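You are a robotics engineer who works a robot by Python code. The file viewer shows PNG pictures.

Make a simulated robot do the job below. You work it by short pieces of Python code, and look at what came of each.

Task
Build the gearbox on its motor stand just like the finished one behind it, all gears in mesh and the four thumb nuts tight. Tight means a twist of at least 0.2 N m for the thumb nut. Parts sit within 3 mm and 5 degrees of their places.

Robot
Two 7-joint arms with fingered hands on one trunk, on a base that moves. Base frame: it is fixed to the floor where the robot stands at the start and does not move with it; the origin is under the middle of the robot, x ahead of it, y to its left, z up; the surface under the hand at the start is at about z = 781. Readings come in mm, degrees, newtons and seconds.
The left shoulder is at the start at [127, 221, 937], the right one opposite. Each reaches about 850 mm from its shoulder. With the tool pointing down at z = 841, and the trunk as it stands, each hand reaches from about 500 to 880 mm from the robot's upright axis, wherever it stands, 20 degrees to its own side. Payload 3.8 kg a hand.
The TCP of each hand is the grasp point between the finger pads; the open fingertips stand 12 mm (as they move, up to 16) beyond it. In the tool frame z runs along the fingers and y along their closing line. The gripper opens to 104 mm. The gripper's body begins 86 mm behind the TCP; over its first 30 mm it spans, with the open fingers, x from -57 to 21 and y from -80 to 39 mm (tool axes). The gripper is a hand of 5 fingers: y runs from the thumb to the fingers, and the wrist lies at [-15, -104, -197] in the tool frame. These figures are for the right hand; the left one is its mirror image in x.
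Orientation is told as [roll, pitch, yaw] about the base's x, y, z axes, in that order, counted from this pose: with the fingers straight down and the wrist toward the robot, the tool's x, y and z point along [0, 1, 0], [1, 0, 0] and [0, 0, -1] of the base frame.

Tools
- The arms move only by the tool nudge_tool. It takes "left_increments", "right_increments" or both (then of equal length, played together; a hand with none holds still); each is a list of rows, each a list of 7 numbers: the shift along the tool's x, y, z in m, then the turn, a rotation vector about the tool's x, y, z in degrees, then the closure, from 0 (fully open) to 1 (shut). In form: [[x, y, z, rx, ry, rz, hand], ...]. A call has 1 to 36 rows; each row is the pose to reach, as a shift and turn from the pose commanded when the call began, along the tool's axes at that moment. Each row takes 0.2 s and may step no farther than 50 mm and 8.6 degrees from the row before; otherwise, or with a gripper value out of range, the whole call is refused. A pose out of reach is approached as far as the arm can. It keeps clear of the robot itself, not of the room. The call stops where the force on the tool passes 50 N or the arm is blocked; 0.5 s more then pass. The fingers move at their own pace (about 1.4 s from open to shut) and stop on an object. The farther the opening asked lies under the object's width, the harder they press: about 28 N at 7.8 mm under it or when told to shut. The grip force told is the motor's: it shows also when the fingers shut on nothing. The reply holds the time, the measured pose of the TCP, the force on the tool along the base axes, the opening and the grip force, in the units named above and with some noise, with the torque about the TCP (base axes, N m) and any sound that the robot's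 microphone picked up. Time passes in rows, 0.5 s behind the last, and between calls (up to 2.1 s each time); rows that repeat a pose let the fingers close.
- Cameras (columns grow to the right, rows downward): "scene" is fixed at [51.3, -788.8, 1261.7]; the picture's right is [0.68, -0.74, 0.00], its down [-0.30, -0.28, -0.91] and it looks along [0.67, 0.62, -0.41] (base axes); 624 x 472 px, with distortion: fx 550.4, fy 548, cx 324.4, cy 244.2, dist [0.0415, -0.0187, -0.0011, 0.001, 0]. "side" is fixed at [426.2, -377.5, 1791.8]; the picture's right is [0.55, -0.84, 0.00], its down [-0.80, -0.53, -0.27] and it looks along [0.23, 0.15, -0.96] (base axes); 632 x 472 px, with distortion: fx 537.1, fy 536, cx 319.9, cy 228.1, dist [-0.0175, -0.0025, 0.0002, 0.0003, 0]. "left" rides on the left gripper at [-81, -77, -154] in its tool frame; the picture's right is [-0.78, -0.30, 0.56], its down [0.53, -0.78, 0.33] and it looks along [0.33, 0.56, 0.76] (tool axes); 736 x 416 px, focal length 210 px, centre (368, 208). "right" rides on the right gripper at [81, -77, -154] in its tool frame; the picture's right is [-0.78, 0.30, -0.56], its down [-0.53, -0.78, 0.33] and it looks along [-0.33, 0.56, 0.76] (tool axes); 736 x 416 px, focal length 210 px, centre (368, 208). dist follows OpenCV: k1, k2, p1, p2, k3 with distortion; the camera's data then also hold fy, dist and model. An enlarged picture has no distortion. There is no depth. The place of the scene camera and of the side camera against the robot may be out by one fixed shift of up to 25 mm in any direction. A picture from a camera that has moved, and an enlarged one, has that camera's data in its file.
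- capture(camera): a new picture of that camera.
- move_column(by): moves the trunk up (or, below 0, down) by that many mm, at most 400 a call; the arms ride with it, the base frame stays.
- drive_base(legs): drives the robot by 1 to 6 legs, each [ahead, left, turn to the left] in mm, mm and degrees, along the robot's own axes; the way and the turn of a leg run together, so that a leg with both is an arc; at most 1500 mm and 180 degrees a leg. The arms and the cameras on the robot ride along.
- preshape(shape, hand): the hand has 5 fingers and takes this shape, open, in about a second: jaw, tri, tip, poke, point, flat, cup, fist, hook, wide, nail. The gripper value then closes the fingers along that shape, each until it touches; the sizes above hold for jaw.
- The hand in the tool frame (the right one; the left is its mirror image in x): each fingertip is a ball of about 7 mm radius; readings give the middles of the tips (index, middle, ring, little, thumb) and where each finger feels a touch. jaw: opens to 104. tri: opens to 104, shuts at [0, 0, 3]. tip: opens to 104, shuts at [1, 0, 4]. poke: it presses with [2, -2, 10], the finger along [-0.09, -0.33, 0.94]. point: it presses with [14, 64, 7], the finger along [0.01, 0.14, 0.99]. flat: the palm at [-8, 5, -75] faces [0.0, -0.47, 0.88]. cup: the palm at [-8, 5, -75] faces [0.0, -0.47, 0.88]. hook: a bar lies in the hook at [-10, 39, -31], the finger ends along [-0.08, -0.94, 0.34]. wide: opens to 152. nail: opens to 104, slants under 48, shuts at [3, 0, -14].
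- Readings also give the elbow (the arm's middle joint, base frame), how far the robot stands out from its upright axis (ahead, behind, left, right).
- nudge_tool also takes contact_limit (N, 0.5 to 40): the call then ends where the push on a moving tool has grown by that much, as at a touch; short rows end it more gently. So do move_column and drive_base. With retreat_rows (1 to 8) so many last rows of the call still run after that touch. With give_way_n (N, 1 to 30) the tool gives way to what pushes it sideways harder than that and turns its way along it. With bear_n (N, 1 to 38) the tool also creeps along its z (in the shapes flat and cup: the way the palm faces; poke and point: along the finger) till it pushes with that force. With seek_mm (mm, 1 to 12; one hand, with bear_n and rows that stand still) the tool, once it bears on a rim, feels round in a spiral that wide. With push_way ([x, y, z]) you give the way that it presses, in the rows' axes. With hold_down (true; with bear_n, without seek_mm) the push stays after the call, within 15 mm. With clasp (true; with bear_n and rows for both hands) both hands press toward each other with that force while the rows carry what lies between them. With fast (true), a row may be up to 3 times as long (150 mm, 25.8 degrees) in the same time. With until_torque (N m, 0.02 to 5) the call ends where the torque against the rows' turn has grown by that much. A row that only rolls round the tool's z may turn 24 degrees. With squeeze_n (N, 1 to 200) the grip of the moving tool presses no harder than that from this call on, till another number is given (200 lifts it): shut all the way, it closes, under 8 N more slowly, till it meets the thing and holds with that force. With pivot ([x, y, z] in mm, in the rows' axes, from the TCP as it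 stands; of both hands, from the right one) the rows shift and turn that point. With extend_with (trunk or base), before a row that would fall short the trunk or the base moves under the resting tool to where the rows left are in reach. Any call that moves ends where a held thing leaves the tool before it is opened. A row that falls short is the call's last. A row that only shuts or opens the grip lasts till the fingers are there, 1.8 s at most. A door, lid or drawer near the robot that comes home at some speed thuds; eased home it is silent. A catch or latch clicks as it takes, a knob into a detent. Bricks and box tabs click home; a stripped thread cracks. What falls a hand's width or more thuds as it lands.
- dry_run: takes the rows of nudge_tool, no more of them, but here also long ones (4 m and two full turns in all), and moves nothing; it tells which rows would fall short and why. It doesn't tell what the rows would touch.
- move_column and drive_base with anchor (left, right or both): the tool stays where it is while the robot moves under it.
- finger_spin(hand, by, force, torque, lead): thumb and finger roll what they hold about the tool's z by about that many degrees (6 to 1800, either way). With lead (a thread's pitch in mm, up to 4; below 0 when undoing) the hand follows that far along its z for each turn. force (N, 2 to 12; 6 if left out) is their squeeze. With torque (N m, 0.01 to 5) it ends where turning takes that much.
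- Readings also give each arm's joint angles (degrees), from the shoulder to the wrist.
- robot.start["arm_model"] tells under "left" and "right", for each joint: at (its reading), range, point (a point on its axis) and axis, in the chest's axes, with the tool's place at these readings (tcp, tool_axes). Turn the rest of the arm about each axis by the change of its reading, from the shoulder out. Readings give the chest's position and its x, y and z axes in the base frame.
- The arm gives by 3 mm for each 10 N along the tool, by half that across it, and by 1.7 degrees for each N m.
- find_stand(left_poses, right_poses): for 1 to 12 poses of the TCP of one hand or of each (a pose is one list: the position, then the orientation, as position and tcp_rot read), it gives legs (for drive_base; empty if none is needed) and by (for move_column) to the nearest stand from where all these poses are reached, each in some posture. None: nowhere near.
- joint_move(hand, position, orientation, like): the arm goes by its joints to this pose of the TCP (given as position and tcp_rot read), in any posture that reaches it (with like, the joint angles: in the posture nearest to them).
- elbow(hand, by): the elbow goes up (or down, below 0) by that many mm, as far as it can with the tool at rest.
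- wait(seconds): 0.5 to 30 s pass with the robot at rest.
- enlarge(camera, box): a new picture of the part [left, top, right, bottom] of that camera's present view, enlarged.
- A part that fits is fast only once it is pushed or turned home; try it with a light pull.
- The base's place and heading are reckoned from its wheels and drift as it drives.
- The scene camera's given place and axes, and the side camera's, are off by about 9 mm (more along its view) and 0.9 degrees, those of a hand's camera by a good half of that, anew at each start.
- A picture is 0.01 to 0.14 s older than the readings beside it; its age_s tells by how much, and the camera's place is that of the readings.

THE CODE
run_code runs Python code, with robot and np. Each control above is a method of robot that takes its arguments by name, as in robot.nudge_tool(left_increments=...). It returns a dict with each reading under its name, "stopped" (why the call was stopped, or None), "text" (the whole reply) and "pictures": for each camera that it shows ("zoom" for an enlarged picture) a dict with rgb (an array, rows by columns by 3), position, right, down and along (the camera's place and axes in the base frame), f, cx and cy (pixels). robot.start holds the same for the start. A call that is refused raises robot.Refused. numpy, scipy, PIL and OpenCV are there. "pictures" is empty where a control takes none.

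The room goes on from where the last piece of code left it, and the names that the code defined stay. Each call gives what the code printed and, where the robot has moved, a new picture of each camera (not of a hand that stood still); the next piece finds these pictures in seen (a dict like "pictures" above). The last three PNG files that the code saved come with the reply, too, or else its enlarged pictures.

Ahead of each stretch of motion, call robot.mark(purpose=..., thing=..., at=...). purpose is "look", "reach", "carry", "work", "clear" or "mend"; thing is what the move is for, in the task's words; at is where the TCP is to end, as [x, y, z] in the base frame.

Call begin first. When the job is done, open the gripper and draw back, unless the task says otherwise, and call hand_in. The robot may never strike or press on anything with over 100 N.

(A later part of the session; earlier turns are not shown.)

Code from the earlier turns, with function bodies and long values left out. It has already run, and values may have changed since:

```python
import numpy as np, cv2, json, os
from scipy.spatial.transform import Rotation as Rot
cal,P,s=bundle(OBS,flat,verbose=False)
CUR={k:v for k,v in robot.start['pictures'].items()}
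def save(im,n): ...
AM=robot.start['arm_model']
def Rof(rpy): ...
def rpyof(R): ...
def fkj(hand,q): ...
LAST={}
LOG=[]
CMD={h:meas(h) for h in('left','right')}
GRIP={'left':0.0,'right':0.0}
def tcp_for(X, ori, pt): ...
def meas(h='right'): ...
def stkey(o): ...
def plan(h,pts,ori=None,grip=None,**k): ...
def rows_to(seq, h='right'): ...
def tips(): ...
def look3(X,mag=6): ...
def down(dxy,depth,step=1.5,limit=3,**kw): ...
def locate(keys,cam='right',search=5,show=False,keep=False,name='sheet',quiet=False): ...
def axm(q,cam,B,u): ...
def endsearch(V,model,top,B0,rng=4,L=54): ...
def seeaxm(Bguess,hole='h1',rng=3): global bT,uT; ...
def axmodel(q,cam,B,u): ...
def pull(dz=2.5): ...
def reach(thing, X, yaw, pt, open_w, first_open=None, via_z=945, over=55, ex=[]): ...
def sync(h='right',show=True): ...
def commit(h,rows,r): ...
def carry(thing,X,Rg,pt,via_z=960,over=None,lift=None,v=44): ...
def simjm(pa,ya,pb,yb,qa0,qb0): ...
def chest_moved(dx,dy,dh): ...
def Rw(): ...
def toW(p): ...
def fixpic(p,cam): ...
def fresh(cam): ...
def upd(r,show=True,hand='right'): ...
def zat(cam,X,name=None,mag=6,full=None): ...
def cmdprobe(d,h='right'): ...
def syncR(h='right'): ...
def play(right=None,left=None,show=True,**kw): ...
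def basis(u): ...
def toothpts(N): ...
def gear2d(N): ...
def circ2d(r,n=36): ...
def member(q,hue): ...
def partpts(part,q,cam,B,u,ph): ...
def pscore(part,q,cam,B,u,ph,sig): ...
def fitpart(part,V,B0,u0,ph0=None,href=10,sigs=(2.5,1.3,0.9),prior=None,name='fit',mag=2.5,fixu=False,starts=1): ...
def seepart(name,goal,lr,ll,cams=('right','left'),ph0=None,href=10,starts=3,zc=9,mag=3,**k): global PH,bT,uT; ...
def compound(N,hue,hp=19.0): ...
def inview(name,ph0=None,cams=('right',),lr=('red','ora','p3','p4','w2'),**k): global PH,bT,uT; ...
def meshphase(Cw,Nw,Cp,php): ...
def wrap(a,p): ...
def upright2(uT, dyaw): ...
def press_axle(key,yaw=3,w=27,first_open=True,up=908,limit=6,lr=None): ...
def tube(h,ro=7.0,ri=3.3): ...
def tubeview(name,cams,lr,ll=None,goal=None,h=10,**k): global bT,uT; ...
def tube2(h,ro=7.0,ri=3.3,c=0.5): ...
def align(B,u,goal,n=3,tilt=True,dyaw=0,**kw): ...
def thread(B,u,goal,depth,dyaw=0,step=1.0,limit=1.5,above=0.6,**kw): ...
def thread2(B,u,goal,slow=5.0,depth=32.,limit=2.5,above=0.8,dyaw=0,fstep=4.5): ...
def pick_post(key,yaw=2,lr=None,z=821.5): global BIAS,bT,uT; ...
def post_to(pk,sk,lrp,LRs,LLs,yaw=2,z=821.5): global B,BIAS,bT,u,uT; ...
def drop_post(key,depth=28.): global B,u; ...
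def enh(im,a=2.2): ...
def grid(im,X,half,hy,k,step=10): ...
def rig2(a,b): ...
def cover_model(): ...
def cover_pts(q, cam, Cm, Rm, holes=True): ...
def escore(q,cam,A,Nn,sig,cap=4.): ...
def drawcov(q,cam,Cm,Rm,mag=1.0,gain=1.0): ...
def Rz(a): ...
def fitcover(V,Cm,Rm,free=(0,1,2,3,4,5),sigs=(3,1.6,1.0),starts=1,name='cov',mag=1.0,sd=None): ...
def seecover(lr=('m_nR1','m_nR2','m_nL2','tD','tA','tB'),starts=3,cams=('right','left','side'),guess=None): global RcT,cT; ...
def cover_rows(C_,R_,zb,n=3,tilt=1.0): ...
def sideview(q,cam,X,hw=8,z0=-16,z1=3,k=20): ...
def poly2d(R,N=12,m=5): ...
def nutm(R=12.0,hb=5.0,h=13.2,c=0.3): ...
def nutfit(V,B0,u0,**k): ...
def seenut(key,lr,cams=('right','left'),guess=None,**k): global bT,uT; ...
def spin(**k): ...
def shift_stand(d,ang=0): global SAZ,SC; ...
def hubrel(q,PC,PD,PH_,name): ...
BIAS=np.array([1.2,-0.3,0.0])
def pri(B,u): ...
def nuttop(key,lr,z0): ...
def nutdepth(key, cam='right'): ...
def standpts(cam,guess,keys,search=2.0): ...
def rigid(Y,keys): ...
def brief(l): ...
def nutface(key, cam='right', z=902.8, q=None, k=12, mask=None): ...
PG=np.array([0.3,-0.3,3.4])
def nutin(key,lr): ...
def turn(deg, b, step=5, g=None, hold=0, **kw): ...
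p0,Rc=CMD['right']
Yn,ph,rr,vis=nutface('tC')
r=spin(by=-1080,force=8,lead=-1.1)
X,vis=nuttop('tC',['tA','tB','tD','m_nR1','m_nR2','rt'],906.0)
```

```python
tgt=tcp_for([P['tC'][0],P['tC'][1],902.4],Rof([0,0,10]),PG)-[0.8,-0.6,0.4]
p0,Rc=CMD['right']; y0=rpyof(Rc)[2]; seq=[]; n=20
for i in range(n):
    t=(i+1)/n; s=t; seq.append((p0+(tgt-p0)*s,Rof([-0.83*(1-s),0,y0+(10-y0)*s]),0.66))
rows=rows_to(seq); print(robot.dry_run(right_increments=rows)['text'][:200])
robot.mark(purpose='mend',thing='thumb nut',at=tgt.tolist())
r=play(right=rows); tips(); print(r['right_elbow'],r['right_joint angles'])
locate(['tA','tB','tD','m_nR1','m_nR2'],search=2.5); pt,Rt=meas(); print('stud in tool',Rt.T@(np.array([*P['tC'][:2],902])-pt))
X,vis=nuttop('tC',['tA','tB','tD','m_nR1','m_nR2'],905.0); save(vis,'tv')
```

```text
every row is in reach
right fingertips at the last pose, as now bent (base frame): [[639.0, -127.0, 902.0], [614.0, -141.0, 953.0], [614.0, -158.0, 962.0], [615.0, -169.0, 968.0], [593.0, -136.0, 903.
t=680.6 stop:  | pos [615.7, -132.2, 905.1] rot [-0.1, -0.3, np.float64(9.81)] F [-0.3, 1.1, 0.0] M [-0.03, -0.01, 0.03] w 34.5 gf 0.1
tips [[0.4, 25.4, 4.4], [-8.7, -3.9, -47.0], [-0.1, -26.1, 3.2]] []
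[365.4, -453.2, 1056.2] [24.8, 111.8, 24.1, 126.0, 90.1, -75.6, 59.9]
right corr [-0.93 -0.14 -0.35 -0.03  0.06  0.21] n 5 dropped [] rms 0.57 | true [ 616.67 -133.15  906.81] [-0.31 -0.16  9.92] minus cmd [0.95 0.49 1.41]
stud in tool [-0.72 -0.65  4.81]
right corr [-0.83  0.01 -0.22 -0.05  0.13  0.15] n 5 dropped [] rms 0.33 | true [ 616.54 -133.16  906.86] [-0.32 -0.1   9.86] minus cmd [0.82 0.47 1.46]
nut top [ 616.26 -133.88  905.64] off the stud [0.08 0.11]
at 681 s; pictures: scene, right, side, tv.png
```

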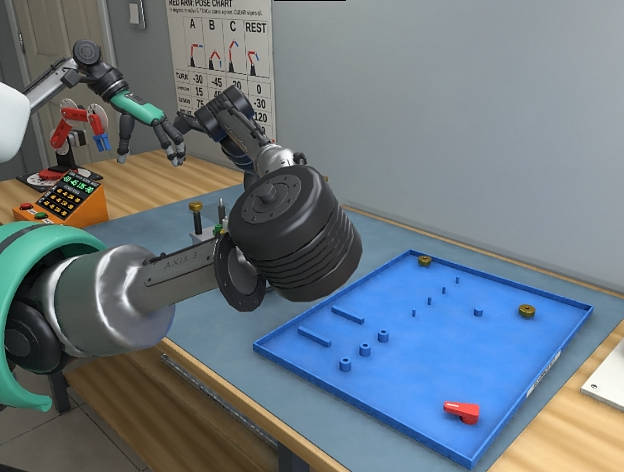

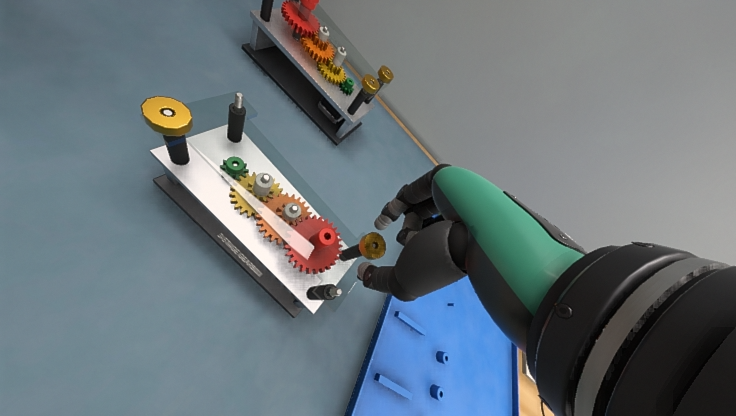

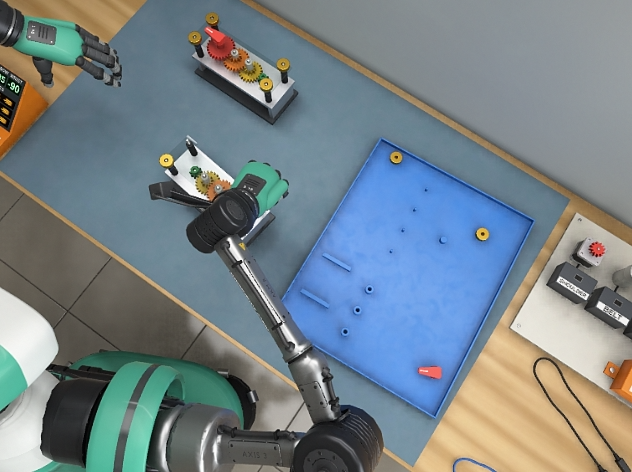

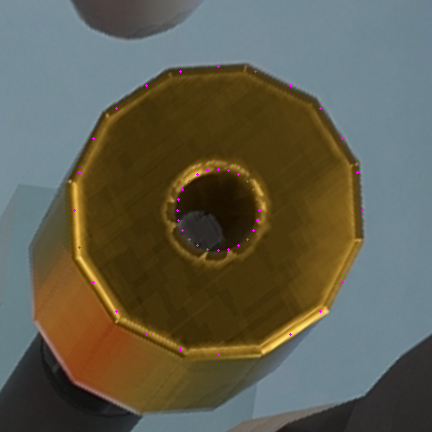

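```python
r=play(right=[[-0.0008,-0.0004,0.0008,0,0,0,0.70]],show=False)
r=spin(by=-470,force=6)
X,vis=nuttop('tC',['tA','tB','tD','m_nR1','m_nR2'],906.5); save(vis,'tv')
```

```text
t=708.0 stop:  | pos [614.8, -133.4, 905.8] rot [-0.2, -0.1, np.float64(9.91)] F [-0.4, 0.1, -0.9] M [-0.02, 0.0, 0.0] w 27.6 gf 0.0
   >> fingers rolled: -454.0 | strokes: 12
tips [[4.9, 21.5, 4.7], [-8.3, -3.5, -51.8], [-4.8, -20.7, 2.6]] ['right_mean force: [0.5, 0.04, 0.12]']
   syncR [0.   0.02 9.93] [1. 1. 1.]
   sync [ 615.18 -134.62  904.96] moved [-0.29 -0.13  0.36]
right corr [-0.13 -0.18 -1.1  -0.07  0.07  0.05] n 5 dropped [] rms 0.32 | true [ 615.96 -134.66  905.48] [-0.29 -0.12  9.93] minus cmd [ 0.78 -0.03  0.52]
nut top [ 616.22 -133.93  906.96] off the stud [0.05 0.06]
at 708 s; pictures: scene, right, side, tv.png
```

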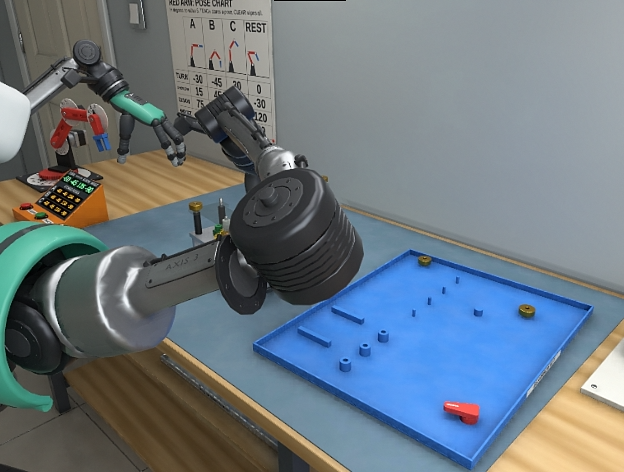

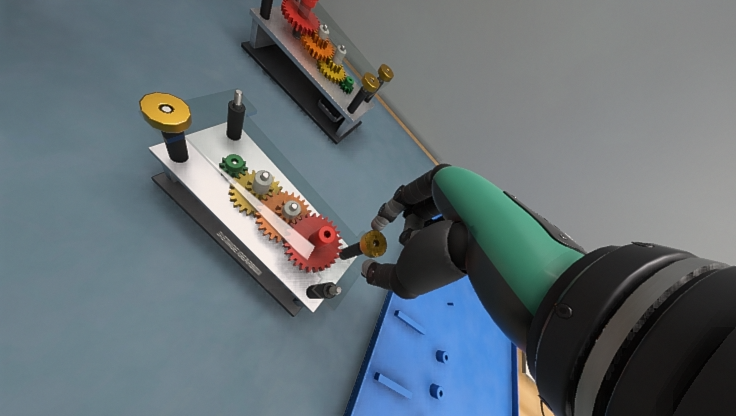

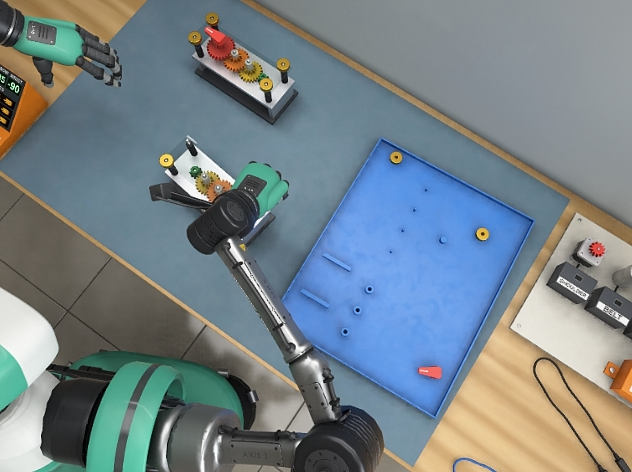

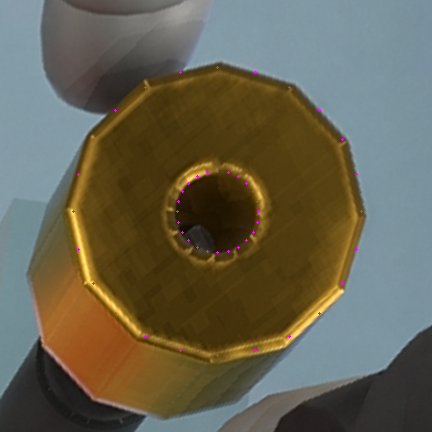

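```python
r=play(right=[[0.0003,0.0,-0.0004,0,0,0,0.78],[0.0003,0,-0.0004,0,0,0,1.0],[0.0003,0,-0.0004,0,0,0,1.0]],squeeze_n=6); tips()
p0,Rc=CMD['right']; seq=[(p0+[0,0,z],Rz(a)@Rc,1.0) for z,a in((0.2,7),(0.5,14),(1,21),(2,28),(3.5,30),(5.5,30),(8,30),(11,30))]
r=play(right=rows_to(seq),contact_limit=2.5); tips()
look3(P['tC']+[0,0,5])
```

```text
t=709.5 stop:  | pos [614.6, -133.5, 905.6] rot [-0.2, -0.1, np.float64(9.91)] F [-0.2, -0.2, 0.5] M [-0.02, -0.01, 0.01] w 25.2 gf 6.1
tips [[0.2, 17.6, 3.2], [-8.3, -3.3, -54.4], [-0.3, -17.3, 2.0]] ['right_mean force: [-0.71, -0.3, -0.11]', 'right_touch: [[1.1, 12.9, 2.5], -, -, -, [-0.4, -11.7, 1.3]]']
t=711.2 stop: stopped in row 6 (right hand): the force on the tool changed by as muc | pos [616.0, -134.9, 906.2] rot [-0.1, -0.1, np.float64(37.01)] F [-0.7, -1.1, -0.6] M [0.02, -0.03, 0.02] w 24.9 gf 5.8
   sync [ 616.81 -134.05  906.15] moved [ 1.69  0.28 -0.22]
tips [[0.2, 17.6, 3.2], [-7.8, -2.5, -59.5], [-0.3, -17.3, 2.0]] ['right_touch: [[1.3, 13.4, 3.2], -, -, -, [-0.5, -10.7, 1.9]]']
at 711 s; pictures: scene, right, side, look.png
```

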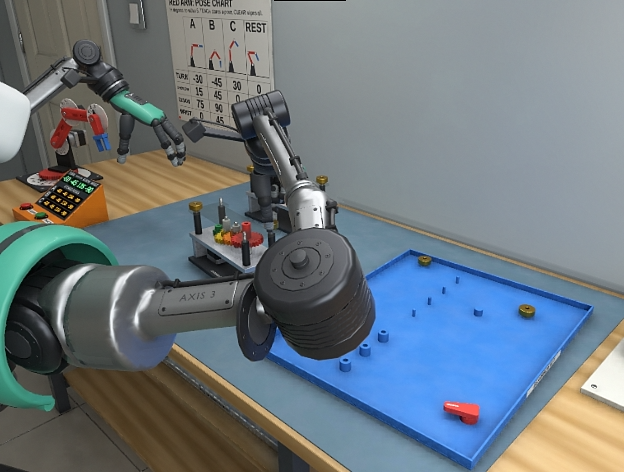

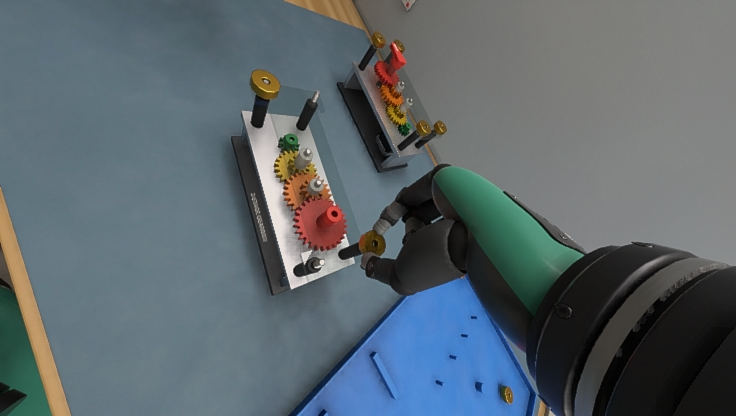

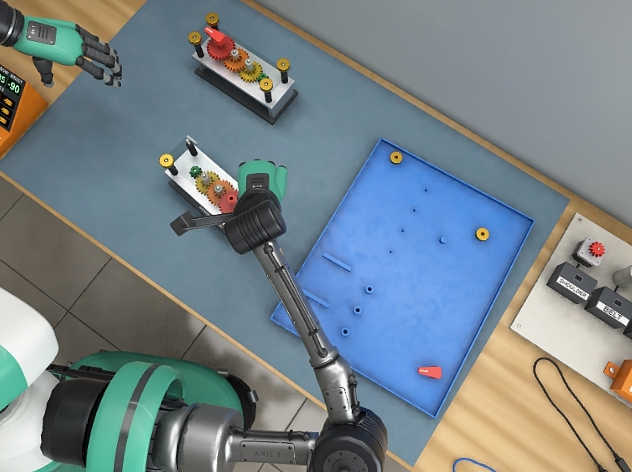

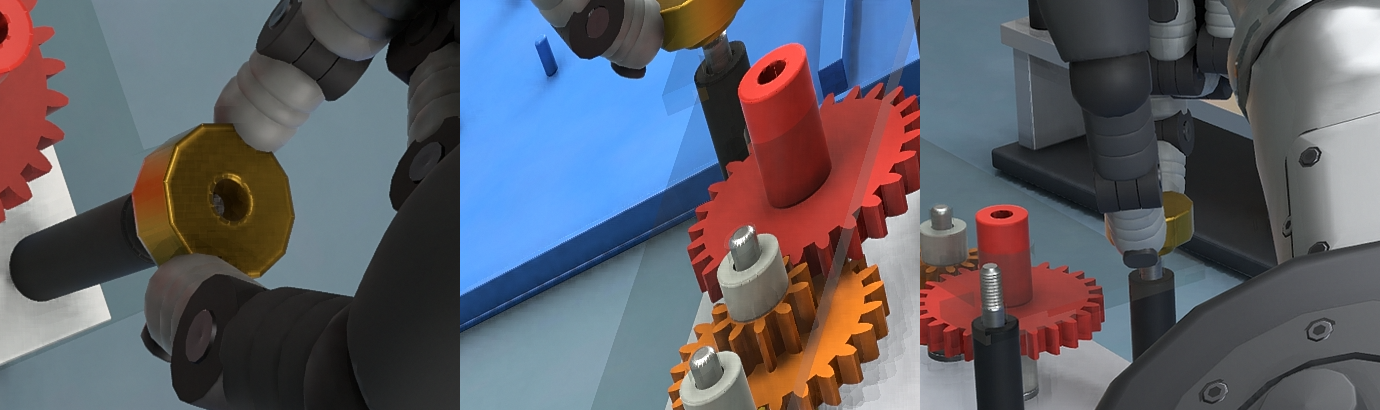

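```python
r=spin(by=-190,force=6)
X,vis=nuttop('tC',['tA','tB','tD','m_nR1','m_nR2'],907); save(vis,'tv')
pt,Rt=meas(); b=Rt.T@(X-[0,0,4]-pt); print('knob in tool',b)
```

```text
t=724.0 stop:  | pos [616.2, -135.0, 906.2] rot [-0.1, 0.0, np.float64(36.91)] F [-0.1, -0.2, 0.1] M [0.03, -0.04, 0.03] w 33.8 gf 0.0
   >> fingers rolled: -190.0 | strokes: 6
tips [[-0.5, 22.7, 4.1], [-8.5, -3.2, -50.9], [-0.5, -20.7, 1.6]] []
   syncR [-0.23 -0.02 37.01] [1. 1. 1.]
   sync [ 614.89 -134.48  906.44] moved [-1.92 -0.43  0.28]
right corr [-0.81 -0.48  0.62 -0.01  0.07 -0.  ] n 5 dropped [] rms 0.37 | true [ 616.53 -134.97  906.94] [-0.09 -0.08 37.07] minus cmd [ 1.64 -0.49  0.5 ]
nut top [ 616.16 -134.06  907.77] off the stud [-0.01 -0.07]
knob in tool [0.95 0.25 3.17]
at 724 s; pictures: scene, right, side, tv.png
```

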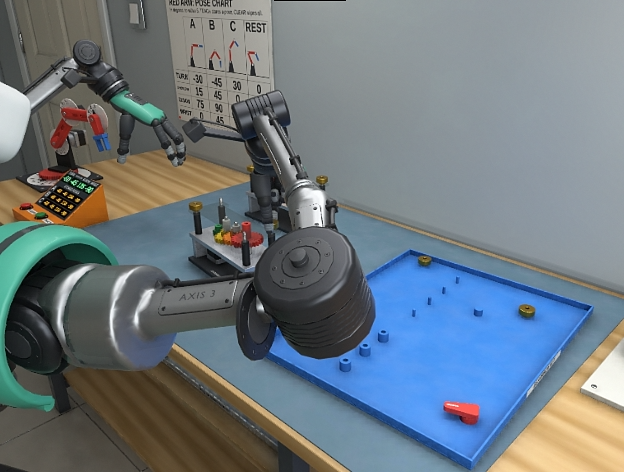

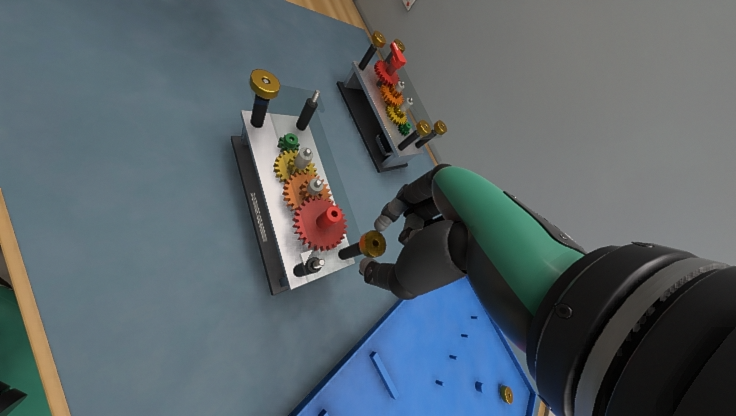

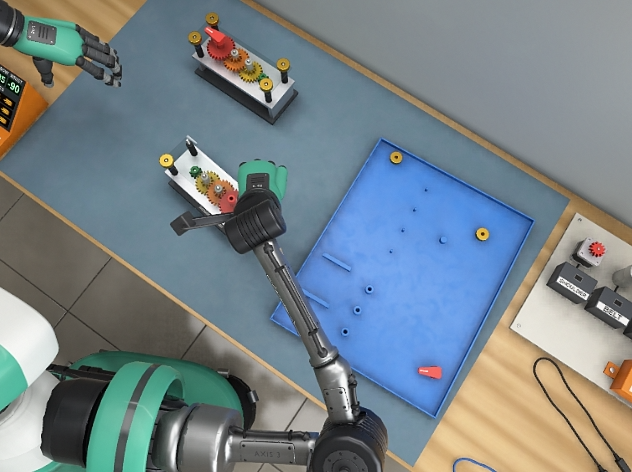

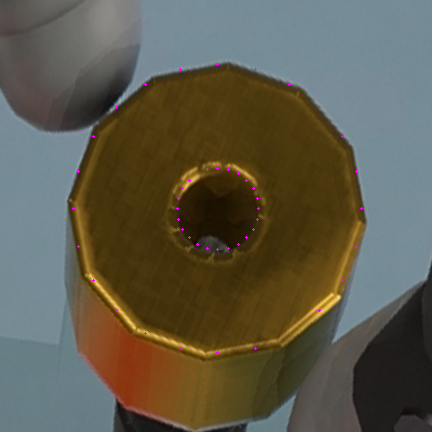

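```python
def liftnut(dx=0,dy=0,dz=0,ang=25):
    r=play(right=[[dx/1000,dy/1000,dz/1000,0,0,0,0.76],[dx/1000,dy/1000,dz/1000,0,0,0,1.0],[dx/1000,dy/1000,dz/1000,0,0,0,1.0]],squeeze_n=6); tips()
    p0,Rc=CMD['right']; seq=[(p0+[0,0,z],Rz(a*ang/30)@Rc,1.0) for z,a in((0.2,7),(0.5,14),(1,21),(2,28),(3.5,30),(5.5,30),(8,30),(11,30))]
    r=play(right=rows_to(seq),contact_limit=2.5); tips(); return r
r=liftnut(0.5,0.2,0,15)
look3(P['tC']+[0,0,5])
```

```text
t=725.3 stop:  | pos [615.9, -134.4, 905.9] rot [-0.1, 0.0, np.float64(36.91)] F [0.1, 0.4, -0.4] M [-0.03, 0.01, 0.0] w 21.7 gf 5.7
tips [[0.2, 16.9, 3.9], [-9.9, -3.4, -49.7], [-0.1, -17.0, 3.7]] ['right_mean force: [0.51, -0.36, -0.19]', 'right_touch: [[1.4, 13.1, 3.7], -, -, -, [0.1, -10.8, 2.9]]']
t=727.3 stop:  | pos [615.4, -134.1, 917.6] rot [-0.3, 0.0, np.float64(51.81)] F [0.3, 0.5, 0.3] M [-0.03, 0.02, -0.07] w 21.5 gf 5.5
tips [[0.8, 17.3, 3.6], [-8.7, -2.7, -59.0], [1.1, -16.2, 3.8]] ['right_touch: [[0.6, 13.4, 3.8], -, -, -, [0.0, -11.3, 2.6]]']
at 727 s; pictures: scene, right, side, look.png
```

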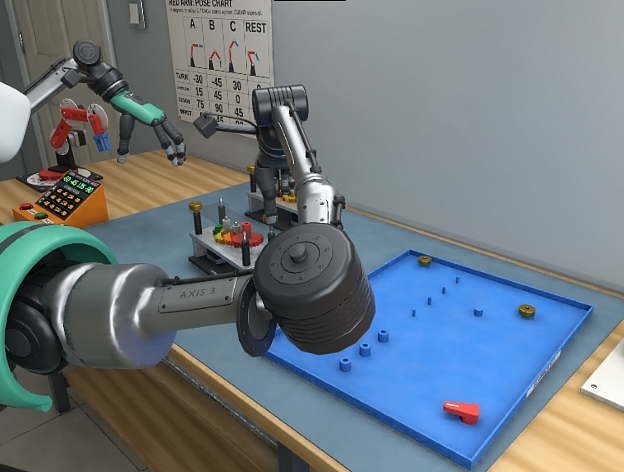

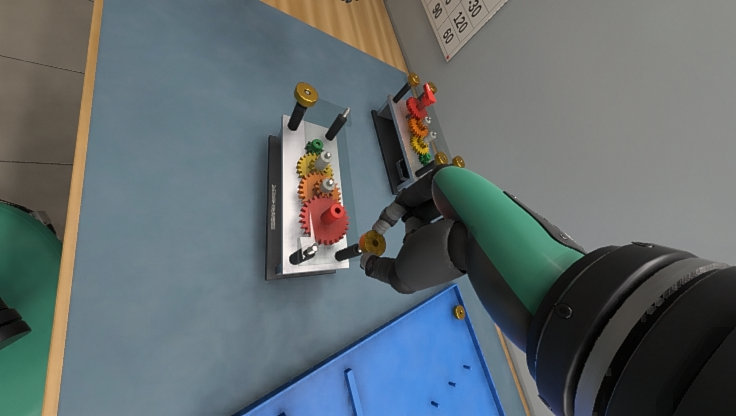

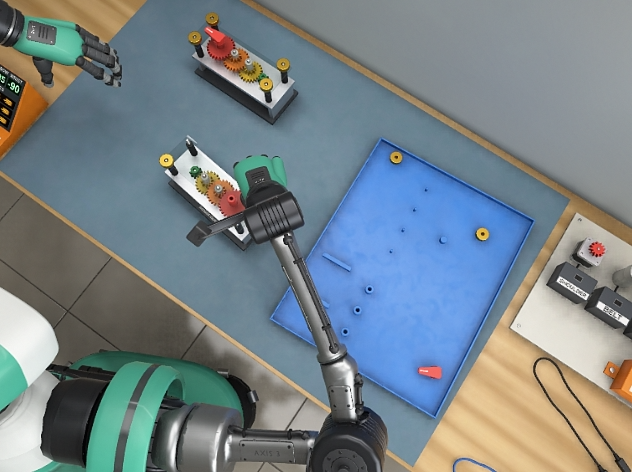

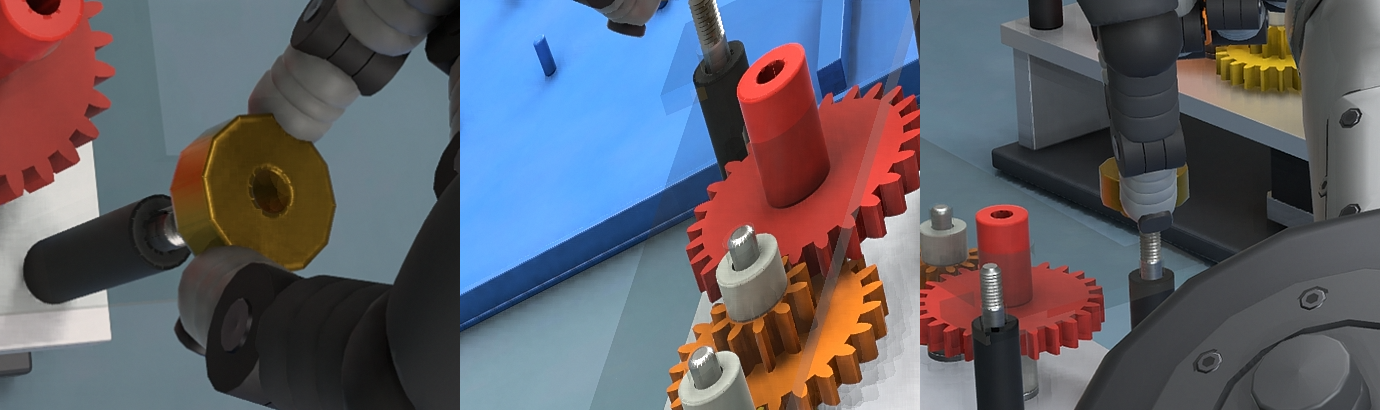

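```python
def path(pts,ori,grip,purpose,thing,kw={},**k):
    k.setdefault('blend',34); k.setdefault('v',44); k.setdefault('acc',10)
    rows=plan('right',pts,ori,grip,**k); d=robot.dry_run(right_increments=rows)['text']
    if not d.startswith('every'): print(d); return None
    robot.mark(purpose=purpose,thing=thing,at=[float(x) for x in pts[-1]])
    r=play(right=rows,**kw); tips(); return r
p0=CMD['right'][0]; Rn=Rof([0,0,10]); t1=tcp_for([721,-330,785.8+1.0],Rn,[0.3,0.3,12.2])-BIAS
r=path([[p0[0],p0[1],935],[660,-230,925],[t1[0],t1[1],860],t1],Rn,None,'mend','thumb nut',ospan=(0.15,0.85))
r=down((0,0),2.0,step=1.0,limit=1.5); tips()
look3(np.array([721,-330,795.]))
```

```text
t=731.2 stop: stopped in row 13 (right hand): the arm was blocked; the commanded pos | pos [721.3, -331.5, 811.1] rot [-0.5, -0.2, np.float64(10.21)] F [0.3, 0.5, 0.2] M [0.0, 0.0, -0.02] w 21.5 gf 5.8
   sync [ 720.44 -331.23  810.92] moved [ 0.89 -1.19 -0.39]
   >> the right forearm leant on something, up to 36 N | hardest press of base, trunk or arm so far: 31 N | stops so far: 1
tips [[0.8, 17.3, 3.6], [-8.7, -2.7, -59.0], [-0.1, -16.4, 3.0]] ['right_touch: [[1.4, 13.6, 3.5], -, -, -, [0.1, -9.7, 2.6]]']
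t=731.8 stop:  | pos [721.7, -330.7, 809.2] rot [-0.4, -0.2, np.float64(10.21)] F [0.1, 0.3, -0.1] M [-0.01, 0.02, -0.02] w 21.5 gf 6.0
   >> hardest press of base, trunk or arm so far: 31 N | stops so far: 1
tips [[0.8, 17.3, 3.6], [-8.7, -2.7, -59.0], [-0.1, -16.4, 3.0]] ['right_touch: [[0.9, 13.3, 4.2], -, -, -, [-0.8, -10.2, 3.0]]']
at 732 s; hardest press of base, trunk or arm so far: 31 N; pictures: scene, right, side, look.png
```

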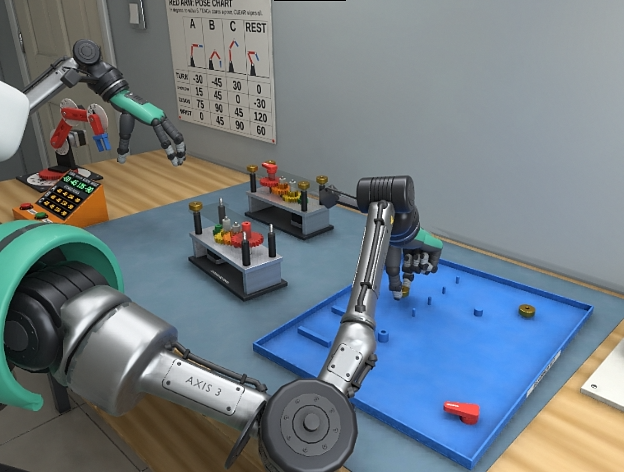

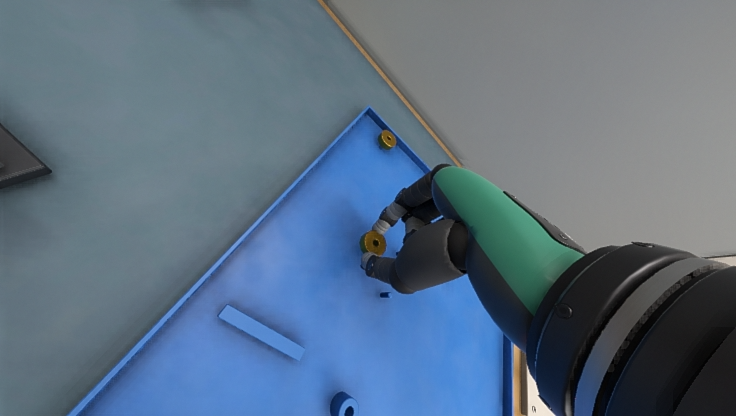

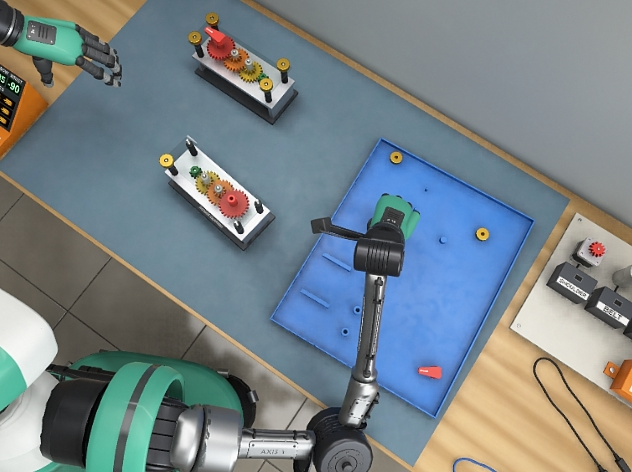

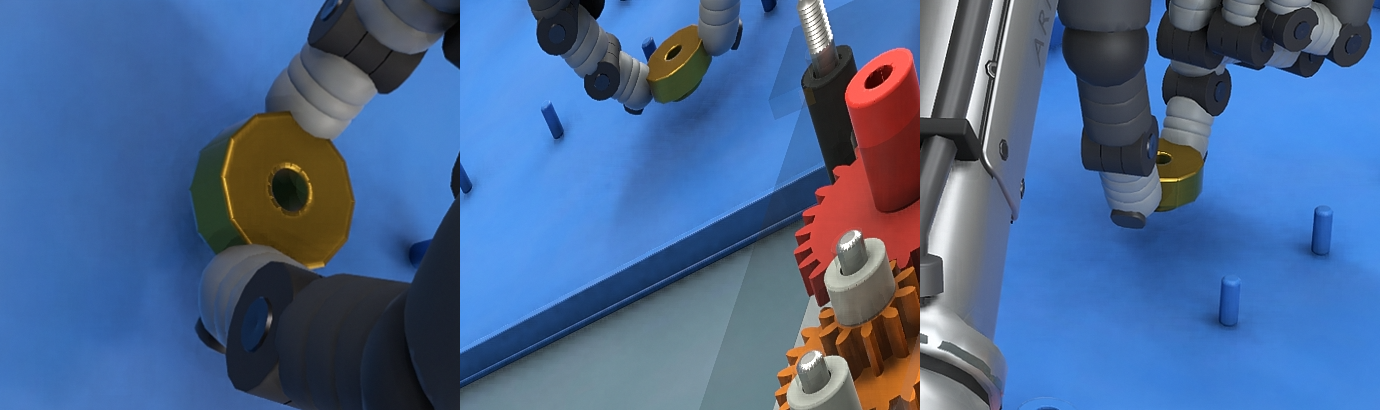

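```python
print(LAST['right_elbow'],LAST['right_joint angles'],LAST['chest position'])
print(robot.dry_run(right_increments=[[0,0,0.005,0,0,0,1.0]])['text'])
robot.mark(purpose='mend',thing='thumb nut',at=CMD['right'][0].tolist())
r=upd(robot.elbow(hand='right',by=160)); LOG.append(r['text']); print(r['right_elbow'],r['right_joint angles'],r['chest position'])
print([l for l in r['text'].split('\n') if not l.startswith(('left_','right_','chest'))])
fresh('right'); sync(); fresh('scene'); save(CUR['scene']['rgb'],'tv')
```

```text
[357.6, -471.0, 843.0] [17.0, 67.6, 36.1, 106.2, 62.7, -86.0, 14.6] [102.3, -38.7, 954.4]
every row is in reach
right fingertips at the last pose, as now bent (base frame): [[739.0, -325.0, 800.0], [721.0, -338.0, 863.0], [722.0, -354.0, 869.0], [723.0, -366.0, 875.0], [706.0, -332.0, 801.0]]
t=734.2 stop:  | pos [721.4, -331.0, 809.1] rot [-0.4, -0.2, np.float64(10.31)] F [-0.9, 0.0, -0.1] M [-0.03, 0.01, 0.0] w 21.5 gf 5.4
[329.2, -499.4, 934.8] [-55.9, 79.1, 92.7, 106.2, 78.3, -67.5, 21.2] [102.4, -38.6, 954.2]
['clock: 734.2', 'right hand out of reach, approached as far as the arm can: row 1', 'trunk travel left (down, up): [-52.0, 404.0]', 'robot x, y, heading: [21.9, -76.9, 25.0]', 'stands out: [741.0, 360.0, 345.0, 592.0]', 'hardest press of base, trunk or arm so far: 31 N', 'stops so far: 1']
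   sync [ 720.44 -331.23  808.92] moved [0. 0. 0.]
at 734 s; hardest press of base, trunk or arm so far: 31 N; pictures: scene, side, tv.png
```

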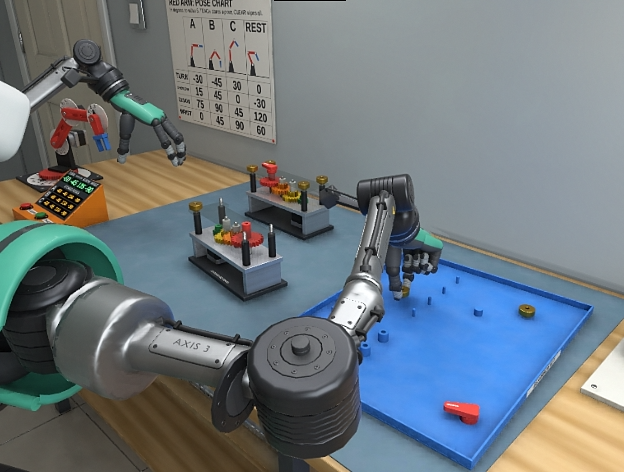

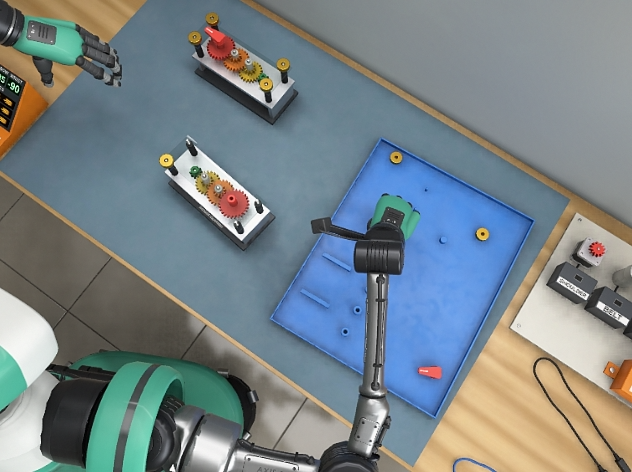

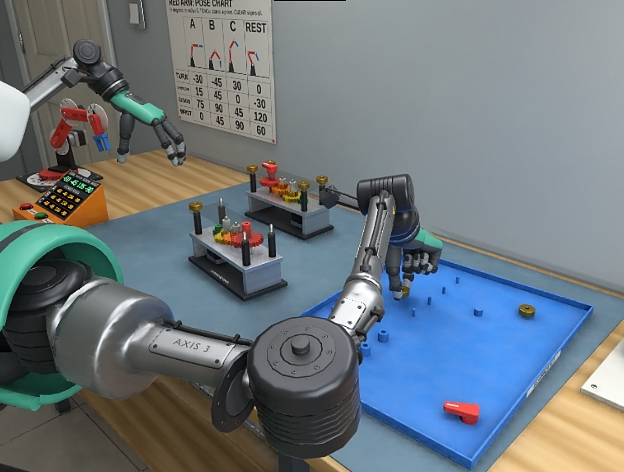

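```python
robot.mark(purpose='mend',thing='thumb nut',at=[721,-330,798])
p0=CMD['right'][0]; g=GRIP['right']
r=play(right=rows_to([(p0-[0,0,z],None,g) for z in(3,7,9.2,10.2,11.0,11.6)]),contact_limit=1.5); tips(); print(r['right_elbow'])
for l in LOG[::6]:
    d=dict(x.split(': ',1) for x in l.split('\n') if ': ' in x)
    print(d.get('clock'),d.get('right_position'),d.get('right_tcp_rot'),d.get('right_elbow'),d.get('right_joint angles'))
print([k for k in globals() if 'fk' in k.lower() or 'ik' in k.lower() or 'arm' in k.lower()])
```

```text
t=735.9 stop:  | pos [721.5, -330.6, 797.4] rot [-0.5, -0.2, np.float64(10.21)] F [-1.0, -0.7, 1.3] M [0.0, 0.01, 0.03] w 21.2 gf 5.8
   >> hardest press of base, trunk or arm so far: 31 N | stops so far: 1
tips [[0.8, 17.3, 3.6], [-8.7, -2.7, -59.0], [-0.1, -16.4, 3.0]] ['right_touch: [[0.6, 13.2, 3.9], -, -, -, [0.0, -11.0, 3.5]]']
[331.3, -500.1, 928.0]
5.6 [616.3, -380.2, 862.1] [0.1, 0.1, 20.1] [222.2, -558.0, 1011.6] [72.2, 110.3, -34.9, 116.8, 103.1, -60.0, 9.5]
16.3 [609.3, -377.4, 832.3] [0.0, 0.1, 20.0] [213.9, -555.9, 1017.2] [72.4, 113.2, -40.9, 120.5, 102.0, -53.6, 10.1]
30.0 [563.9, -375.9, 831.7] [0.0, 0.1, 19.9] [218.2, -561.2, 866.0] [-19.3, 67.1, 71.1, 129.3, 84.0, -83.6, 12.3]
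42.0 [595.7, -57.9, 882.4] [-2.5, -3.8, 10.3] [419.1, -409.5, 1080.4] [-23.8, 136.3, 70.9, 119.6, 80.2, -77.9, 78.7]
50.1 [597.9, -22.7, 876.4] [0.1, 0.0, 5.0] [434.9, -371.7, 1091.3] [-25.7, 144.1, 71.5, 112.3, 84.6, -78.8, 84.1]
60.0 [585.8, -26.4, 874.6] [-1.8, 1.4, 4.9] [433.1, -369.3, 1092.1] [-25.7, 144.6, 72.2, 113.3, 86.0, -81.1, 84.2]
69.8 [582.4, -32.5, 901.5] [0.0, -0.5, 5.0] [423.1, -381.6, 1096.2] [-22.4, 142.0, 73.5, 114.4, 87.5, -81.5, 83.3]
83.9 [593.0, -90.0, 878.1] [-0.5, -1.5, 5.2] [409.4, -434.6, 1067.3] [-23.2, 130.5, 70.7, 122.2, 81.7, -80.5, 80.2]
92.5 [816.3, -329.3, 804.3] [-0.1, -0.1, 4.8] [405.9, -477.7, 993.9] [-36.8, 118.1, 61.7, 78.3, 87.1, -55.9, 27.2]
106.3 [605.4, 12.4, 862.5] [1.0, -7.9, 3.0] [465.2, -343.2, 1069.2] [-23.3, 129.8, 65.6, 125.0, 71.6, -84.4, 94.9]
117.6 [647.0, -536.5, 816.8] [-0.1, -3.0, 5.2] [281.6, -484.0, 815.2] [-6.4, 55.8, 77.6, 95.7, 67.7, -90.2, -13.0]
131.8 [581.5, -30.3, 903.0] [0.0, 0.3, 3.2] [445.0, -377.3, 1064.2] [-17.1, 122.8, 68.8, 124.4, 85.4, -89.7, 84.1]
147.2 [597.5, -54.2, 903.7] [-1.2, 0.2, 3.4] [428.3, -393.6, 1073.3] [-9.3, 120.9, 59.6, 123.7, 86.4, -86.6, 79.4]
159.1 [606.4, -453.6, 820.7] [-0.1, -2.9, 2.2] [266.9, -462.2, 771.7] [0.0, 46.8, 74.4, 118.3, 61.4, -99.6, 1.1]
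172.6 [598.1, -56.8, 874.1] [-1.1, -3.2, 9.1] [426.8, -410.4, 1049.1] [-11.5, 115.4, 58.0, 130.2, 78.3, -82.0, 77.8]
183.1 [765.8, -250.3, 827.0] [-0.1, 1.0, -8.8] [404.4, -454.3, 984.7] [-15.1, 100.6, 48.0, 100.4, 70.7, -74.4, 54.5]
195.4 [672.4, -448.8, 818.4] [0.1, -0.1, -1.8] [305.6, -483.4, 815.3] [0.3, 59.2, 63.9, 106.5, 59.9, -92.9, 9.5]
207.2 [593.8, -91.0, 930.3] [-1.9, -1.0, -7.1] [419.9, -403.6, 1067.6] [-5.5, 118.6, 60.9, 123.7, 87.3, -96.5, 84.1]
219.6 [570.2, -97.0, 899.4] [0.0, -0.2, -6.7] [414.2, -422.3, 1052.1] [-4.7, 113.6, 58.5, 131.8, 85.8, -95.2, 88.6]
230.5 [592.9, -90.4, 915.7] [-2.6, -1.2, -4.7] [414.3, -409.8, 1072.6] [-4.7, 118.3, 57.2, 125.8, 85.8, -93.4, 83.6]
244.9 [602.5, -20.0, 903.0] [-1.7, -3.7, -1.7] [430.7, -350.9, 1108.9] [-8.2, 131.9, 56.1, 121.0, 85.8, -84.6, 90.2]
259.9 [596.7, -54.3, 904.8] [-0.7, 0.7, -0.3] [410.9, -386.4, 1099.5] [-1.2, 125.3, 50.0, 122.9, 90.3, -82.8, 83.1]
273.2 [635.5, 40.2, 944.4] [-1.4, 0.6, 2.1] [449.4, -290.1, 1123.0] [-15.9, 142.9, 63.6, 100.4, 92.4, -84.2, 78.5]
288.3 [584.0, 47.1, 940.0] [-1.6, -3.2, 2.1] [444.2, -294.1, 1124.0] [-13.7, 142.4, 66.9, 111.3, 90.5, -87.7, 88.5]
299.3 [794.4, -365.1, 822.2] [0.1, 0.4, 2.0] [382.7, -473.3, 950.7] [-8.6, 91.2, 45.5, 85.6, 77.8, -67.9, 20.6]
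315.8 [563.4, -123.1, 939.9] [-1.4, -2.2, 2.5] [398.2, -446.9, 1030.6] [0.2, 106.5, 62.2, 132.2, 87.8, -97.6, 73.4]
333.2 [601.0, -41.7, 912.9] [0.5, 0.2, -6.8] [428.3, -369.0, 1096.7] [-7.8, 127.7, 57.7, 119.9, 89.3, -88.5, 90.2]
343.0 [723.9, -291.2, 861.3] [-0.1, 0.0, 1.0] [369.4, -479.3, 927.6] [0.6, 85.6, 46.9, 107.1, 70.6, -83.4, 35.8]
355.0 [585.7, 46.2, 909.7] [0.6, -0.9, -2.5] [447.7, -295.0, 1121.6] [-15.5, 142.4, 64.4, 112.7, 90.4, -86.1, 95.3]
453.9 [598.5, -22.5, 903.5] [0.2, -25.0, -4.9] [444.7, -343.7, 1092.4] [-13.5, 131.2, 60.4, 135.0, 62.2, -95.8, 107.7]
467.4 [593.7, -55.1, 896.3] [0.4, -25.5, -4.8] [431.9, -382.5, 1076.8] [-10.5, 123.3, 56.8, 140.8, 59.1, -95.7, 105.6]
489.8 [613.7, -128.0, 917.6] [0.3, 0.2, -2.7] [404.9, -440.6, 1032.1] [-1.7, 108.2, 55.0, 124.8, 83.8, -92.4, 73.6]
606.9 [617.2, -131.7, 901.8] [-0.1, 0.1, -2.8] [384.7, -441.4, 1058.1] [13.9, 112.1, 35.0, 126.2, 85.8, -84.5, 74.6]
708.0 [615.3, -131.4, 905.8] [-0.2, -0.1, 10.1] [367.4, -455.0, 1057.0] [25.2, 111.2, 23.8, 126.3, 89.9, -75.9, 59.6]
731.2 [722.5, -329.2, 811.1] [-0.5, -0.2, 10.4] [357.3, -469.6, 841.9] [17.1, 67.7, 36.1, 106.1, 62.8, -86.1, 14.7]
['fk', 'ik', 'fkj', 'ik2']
at 736 s; hardest press of base, trunk or arm so far: 31 N; pictures: scene, right, side
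```

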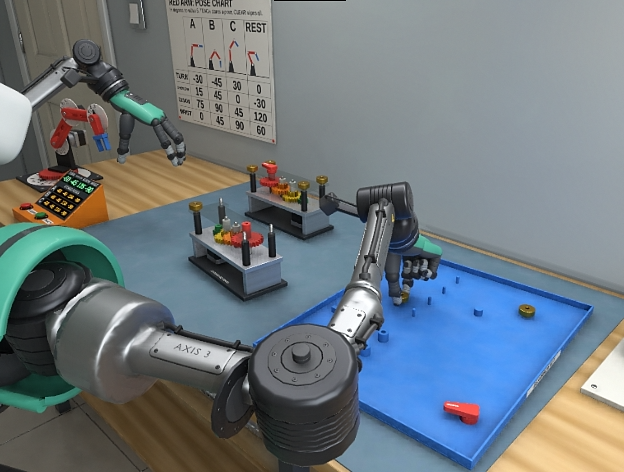

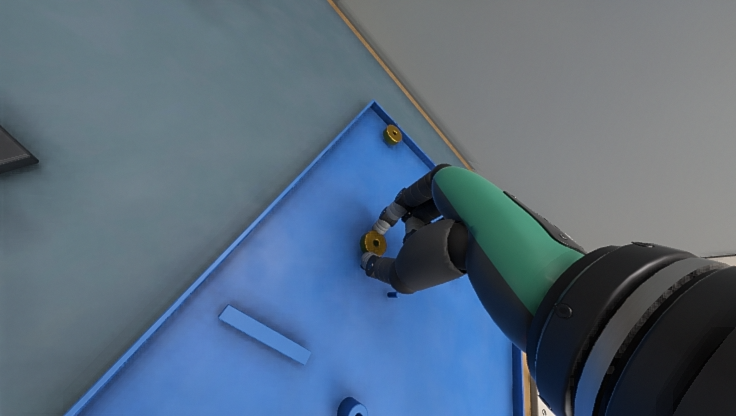

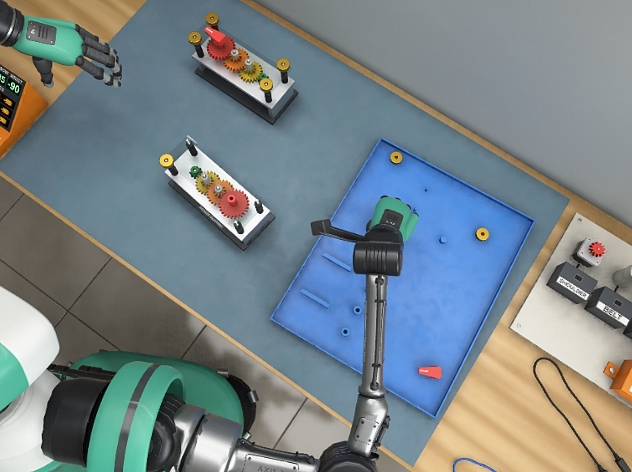

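```python
import json; am=robot.start['arm_model']; print(json.dumps(am['right'])[:1500])
```

```text
{"at": [74.34, 123.52, 2.55, 116.68, 126.66, -89.34, 23.36], "range": [[-66.0, 170.0], [-23.0, 147.0], [-147.0, 147.0], [2.0, 144.0], [-164.0, 164.0], [-115.0, 115.0], [-172.0, 172.0]], "point": [[39.6, -152.0, 0.2], [39.6, -221.0, 0.2], [-7.0, -294.0, 13.2], [-108.8, -463.7, 72.4], [-72.8, -443.8, 173.4], [27.0, -355.5, 352.2], [75.4, -355.5, 326.0]], "axis": [[0.0, -1.0, 0.0001], [-0.2695, -0.0001, -0.963], [-0.5319, -0.8336, 0.1489], [-0.814, 0.5518, 0.1817], [0.4476, 0.3963, 0.8017], [0.1888, -0.9181, 0.3484], [0.8792, 0.0, -0.4765]], "slides": [false, false, false, false, false, false, false], "tcp": [204.0, -340.5, 216.1], "tool_axes": [[0.0001, 1.0, 0.0002], [0.9096, -0.0002, 0.4154], [0.4154, 0.0001, -0.9096]]}
at 736 s; hardest press of base, trunk or arm so far: 31 N; pictures: none, as the robot has not moved
```

```python
import ast
def rd(l):
    d=dict(x.split(': ',1) for x in l.split('\n') if ': ' in x); o={}
    for k in('clock','right_position','right_tcp_rot','right_elbow','right_joint angles','left_position','left_tcp_rot','left_elbow','left_joint angles','chest position','chest axes'):
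        if k in d: o[k]=np.array(ast.literal_eval(d[k]))
    return o
def simarm(hand,q,ch,poses,wt=np.ones(7),kl=0.0,marg=30):
    # follow the poses (offsets from the first are used), return joints and joint points in the base frame
    lo,hi=np.array(AM[hand]['range']).T; q=np.array(q,float); p,R,J,Q=fkj(hand,q); out=[]
    p_s=ch[0]+ch[1]@p; R_s=ch[1]@R; p0,R0_=poses[0]; Wi=np.diag(1/np.array(wt,float))
    for pp,RR in poses[1:]:
        pc=ch[1].T@(p_s+(pp-p0)-ch[0]); Rc=ch[1].T@(RR@R0_.T@R_s)
        for it in range(4):
            p,R,J,Q=fkj(hand,q); e=np.concatenate([pc-p,5*np.degrees(cv2.Rodrigues(Rc@R.T)[0].ravel())])
            Ji=Wi@J.T@np.linalg.inv(J@Wi@J.T+0.02*np.eye(6)); g=np.maximum(0,marg-(q-lo))-np.maximum(0,marg-(hi-q))
            q=np.clip(q+Ji@e+(np.eye(7)-Ji@J)@g*kl,lo,hi)
        p,R,J,Q=fkj(hand,q); out.append((q.copy(),ch[0]+Q@ch[1].T))
    return out
D=[rd(l) for l in LOG]; D=[d for d in D if 'right_joint angles' in d and 'chest axes' in d]
cases=[(a,b) for a,b in zip(D[:-1],D[1:]) if np.linalg.norm(a['right_position']-b['right_position'])>120 and a['clock']>20]
print(len(cases))
def line(a,b,n=14):
    Ra,Rb=Rof(a['right_tcp_rot']),Rof(b['right_tcp_rot']); rv=Rot.from_matrix(Rb@Ra.T).as_rotvec(); o=[]
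    for t in np.linspace(0,1,n):
        p=a['right_position']*(1-t)+b['right_position']*t; p=p+[0,0,max(0,935-p[2])*min(1,4*t*(1-t)*1.5)]; o.append((p,Rot.from_rotvec(rv*t).as_matrix()@Ra))
    return o
for kl in(0,0.01,0.03,0.1):
    E=[]
    for a,b in cases:
        o=simarm('right',a['right_joint angles'],(a['chest position'],a['chest axes'].T),line(a,b),kl=kl); E.append(o[-1][1][3]-b['right_elbow'])
    E=np.array(E); print(kl,np.round(E[:,2]).astype(int).tolist())
print([int(b['right_elbow'][2]) for a,b in cases])
```

```text
41
0 [-5, 2, 1, -1, -1, 2, 30, 1, -3, 7, 5, -2, -5, 10, 1, -1, 1, 9, 1, 2, 4, 9, 0, 5, 3, 21, -5, 21, -3, 7, 0, 8, 0, 1, 0, 9, 4, 9, -2, 4, -19]
0.01 [-4, 2, 2, -2, -1, 2, 28, 1, -2, 5, 5, -1, -3, 8, 1, 0, 2, 8, 0, 3, 3, 10, 1, 5, 3, 21, -5, 19, -3, 7, 0, 8, 0, 1, 1, 8, 4, 8, -2, 4, -19]
0.03 [-3, 1, 3, -2, -2, 1, 26, 0, 0, 3, 5, -1, 1, 4, 2, 1, 4, 7, -1, 6, 1, 13, 1, 4, 3, 20, -4, 17, -3, 6, 0, 8, 0, 2, 2, 7, 3, 6, -2, 5, -18]
0.1 [0, -2, 7, -5, -3, -1, 19, -3, 7, -3, 4, 2, 14, -8, 4, 7, 9, 4, -6, 18, -5, 21, 3, 3, 3, 18, -2, 8, -2, 4, 0, 10, 1, 3, 8, 3, 3, 1, -1, 7, -15]
[866, 1081, 828, 1071, 993, 1043, 1038, 1068, 808, 1073, 924, 1073, 764, 1055, 978, 1059, 815, 1062, 921, 1054, 909, 1065, 987, 1103, 975, 1099, 838, 1123, 908, 1123, 948, 1030, 986, 1030, 853, 1096, 927, 1123, 997, 1032, 841]
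at 736 s; hardest press of base, trunk or arm so far: 31 N; pictures: none, as the robot has not moved
```

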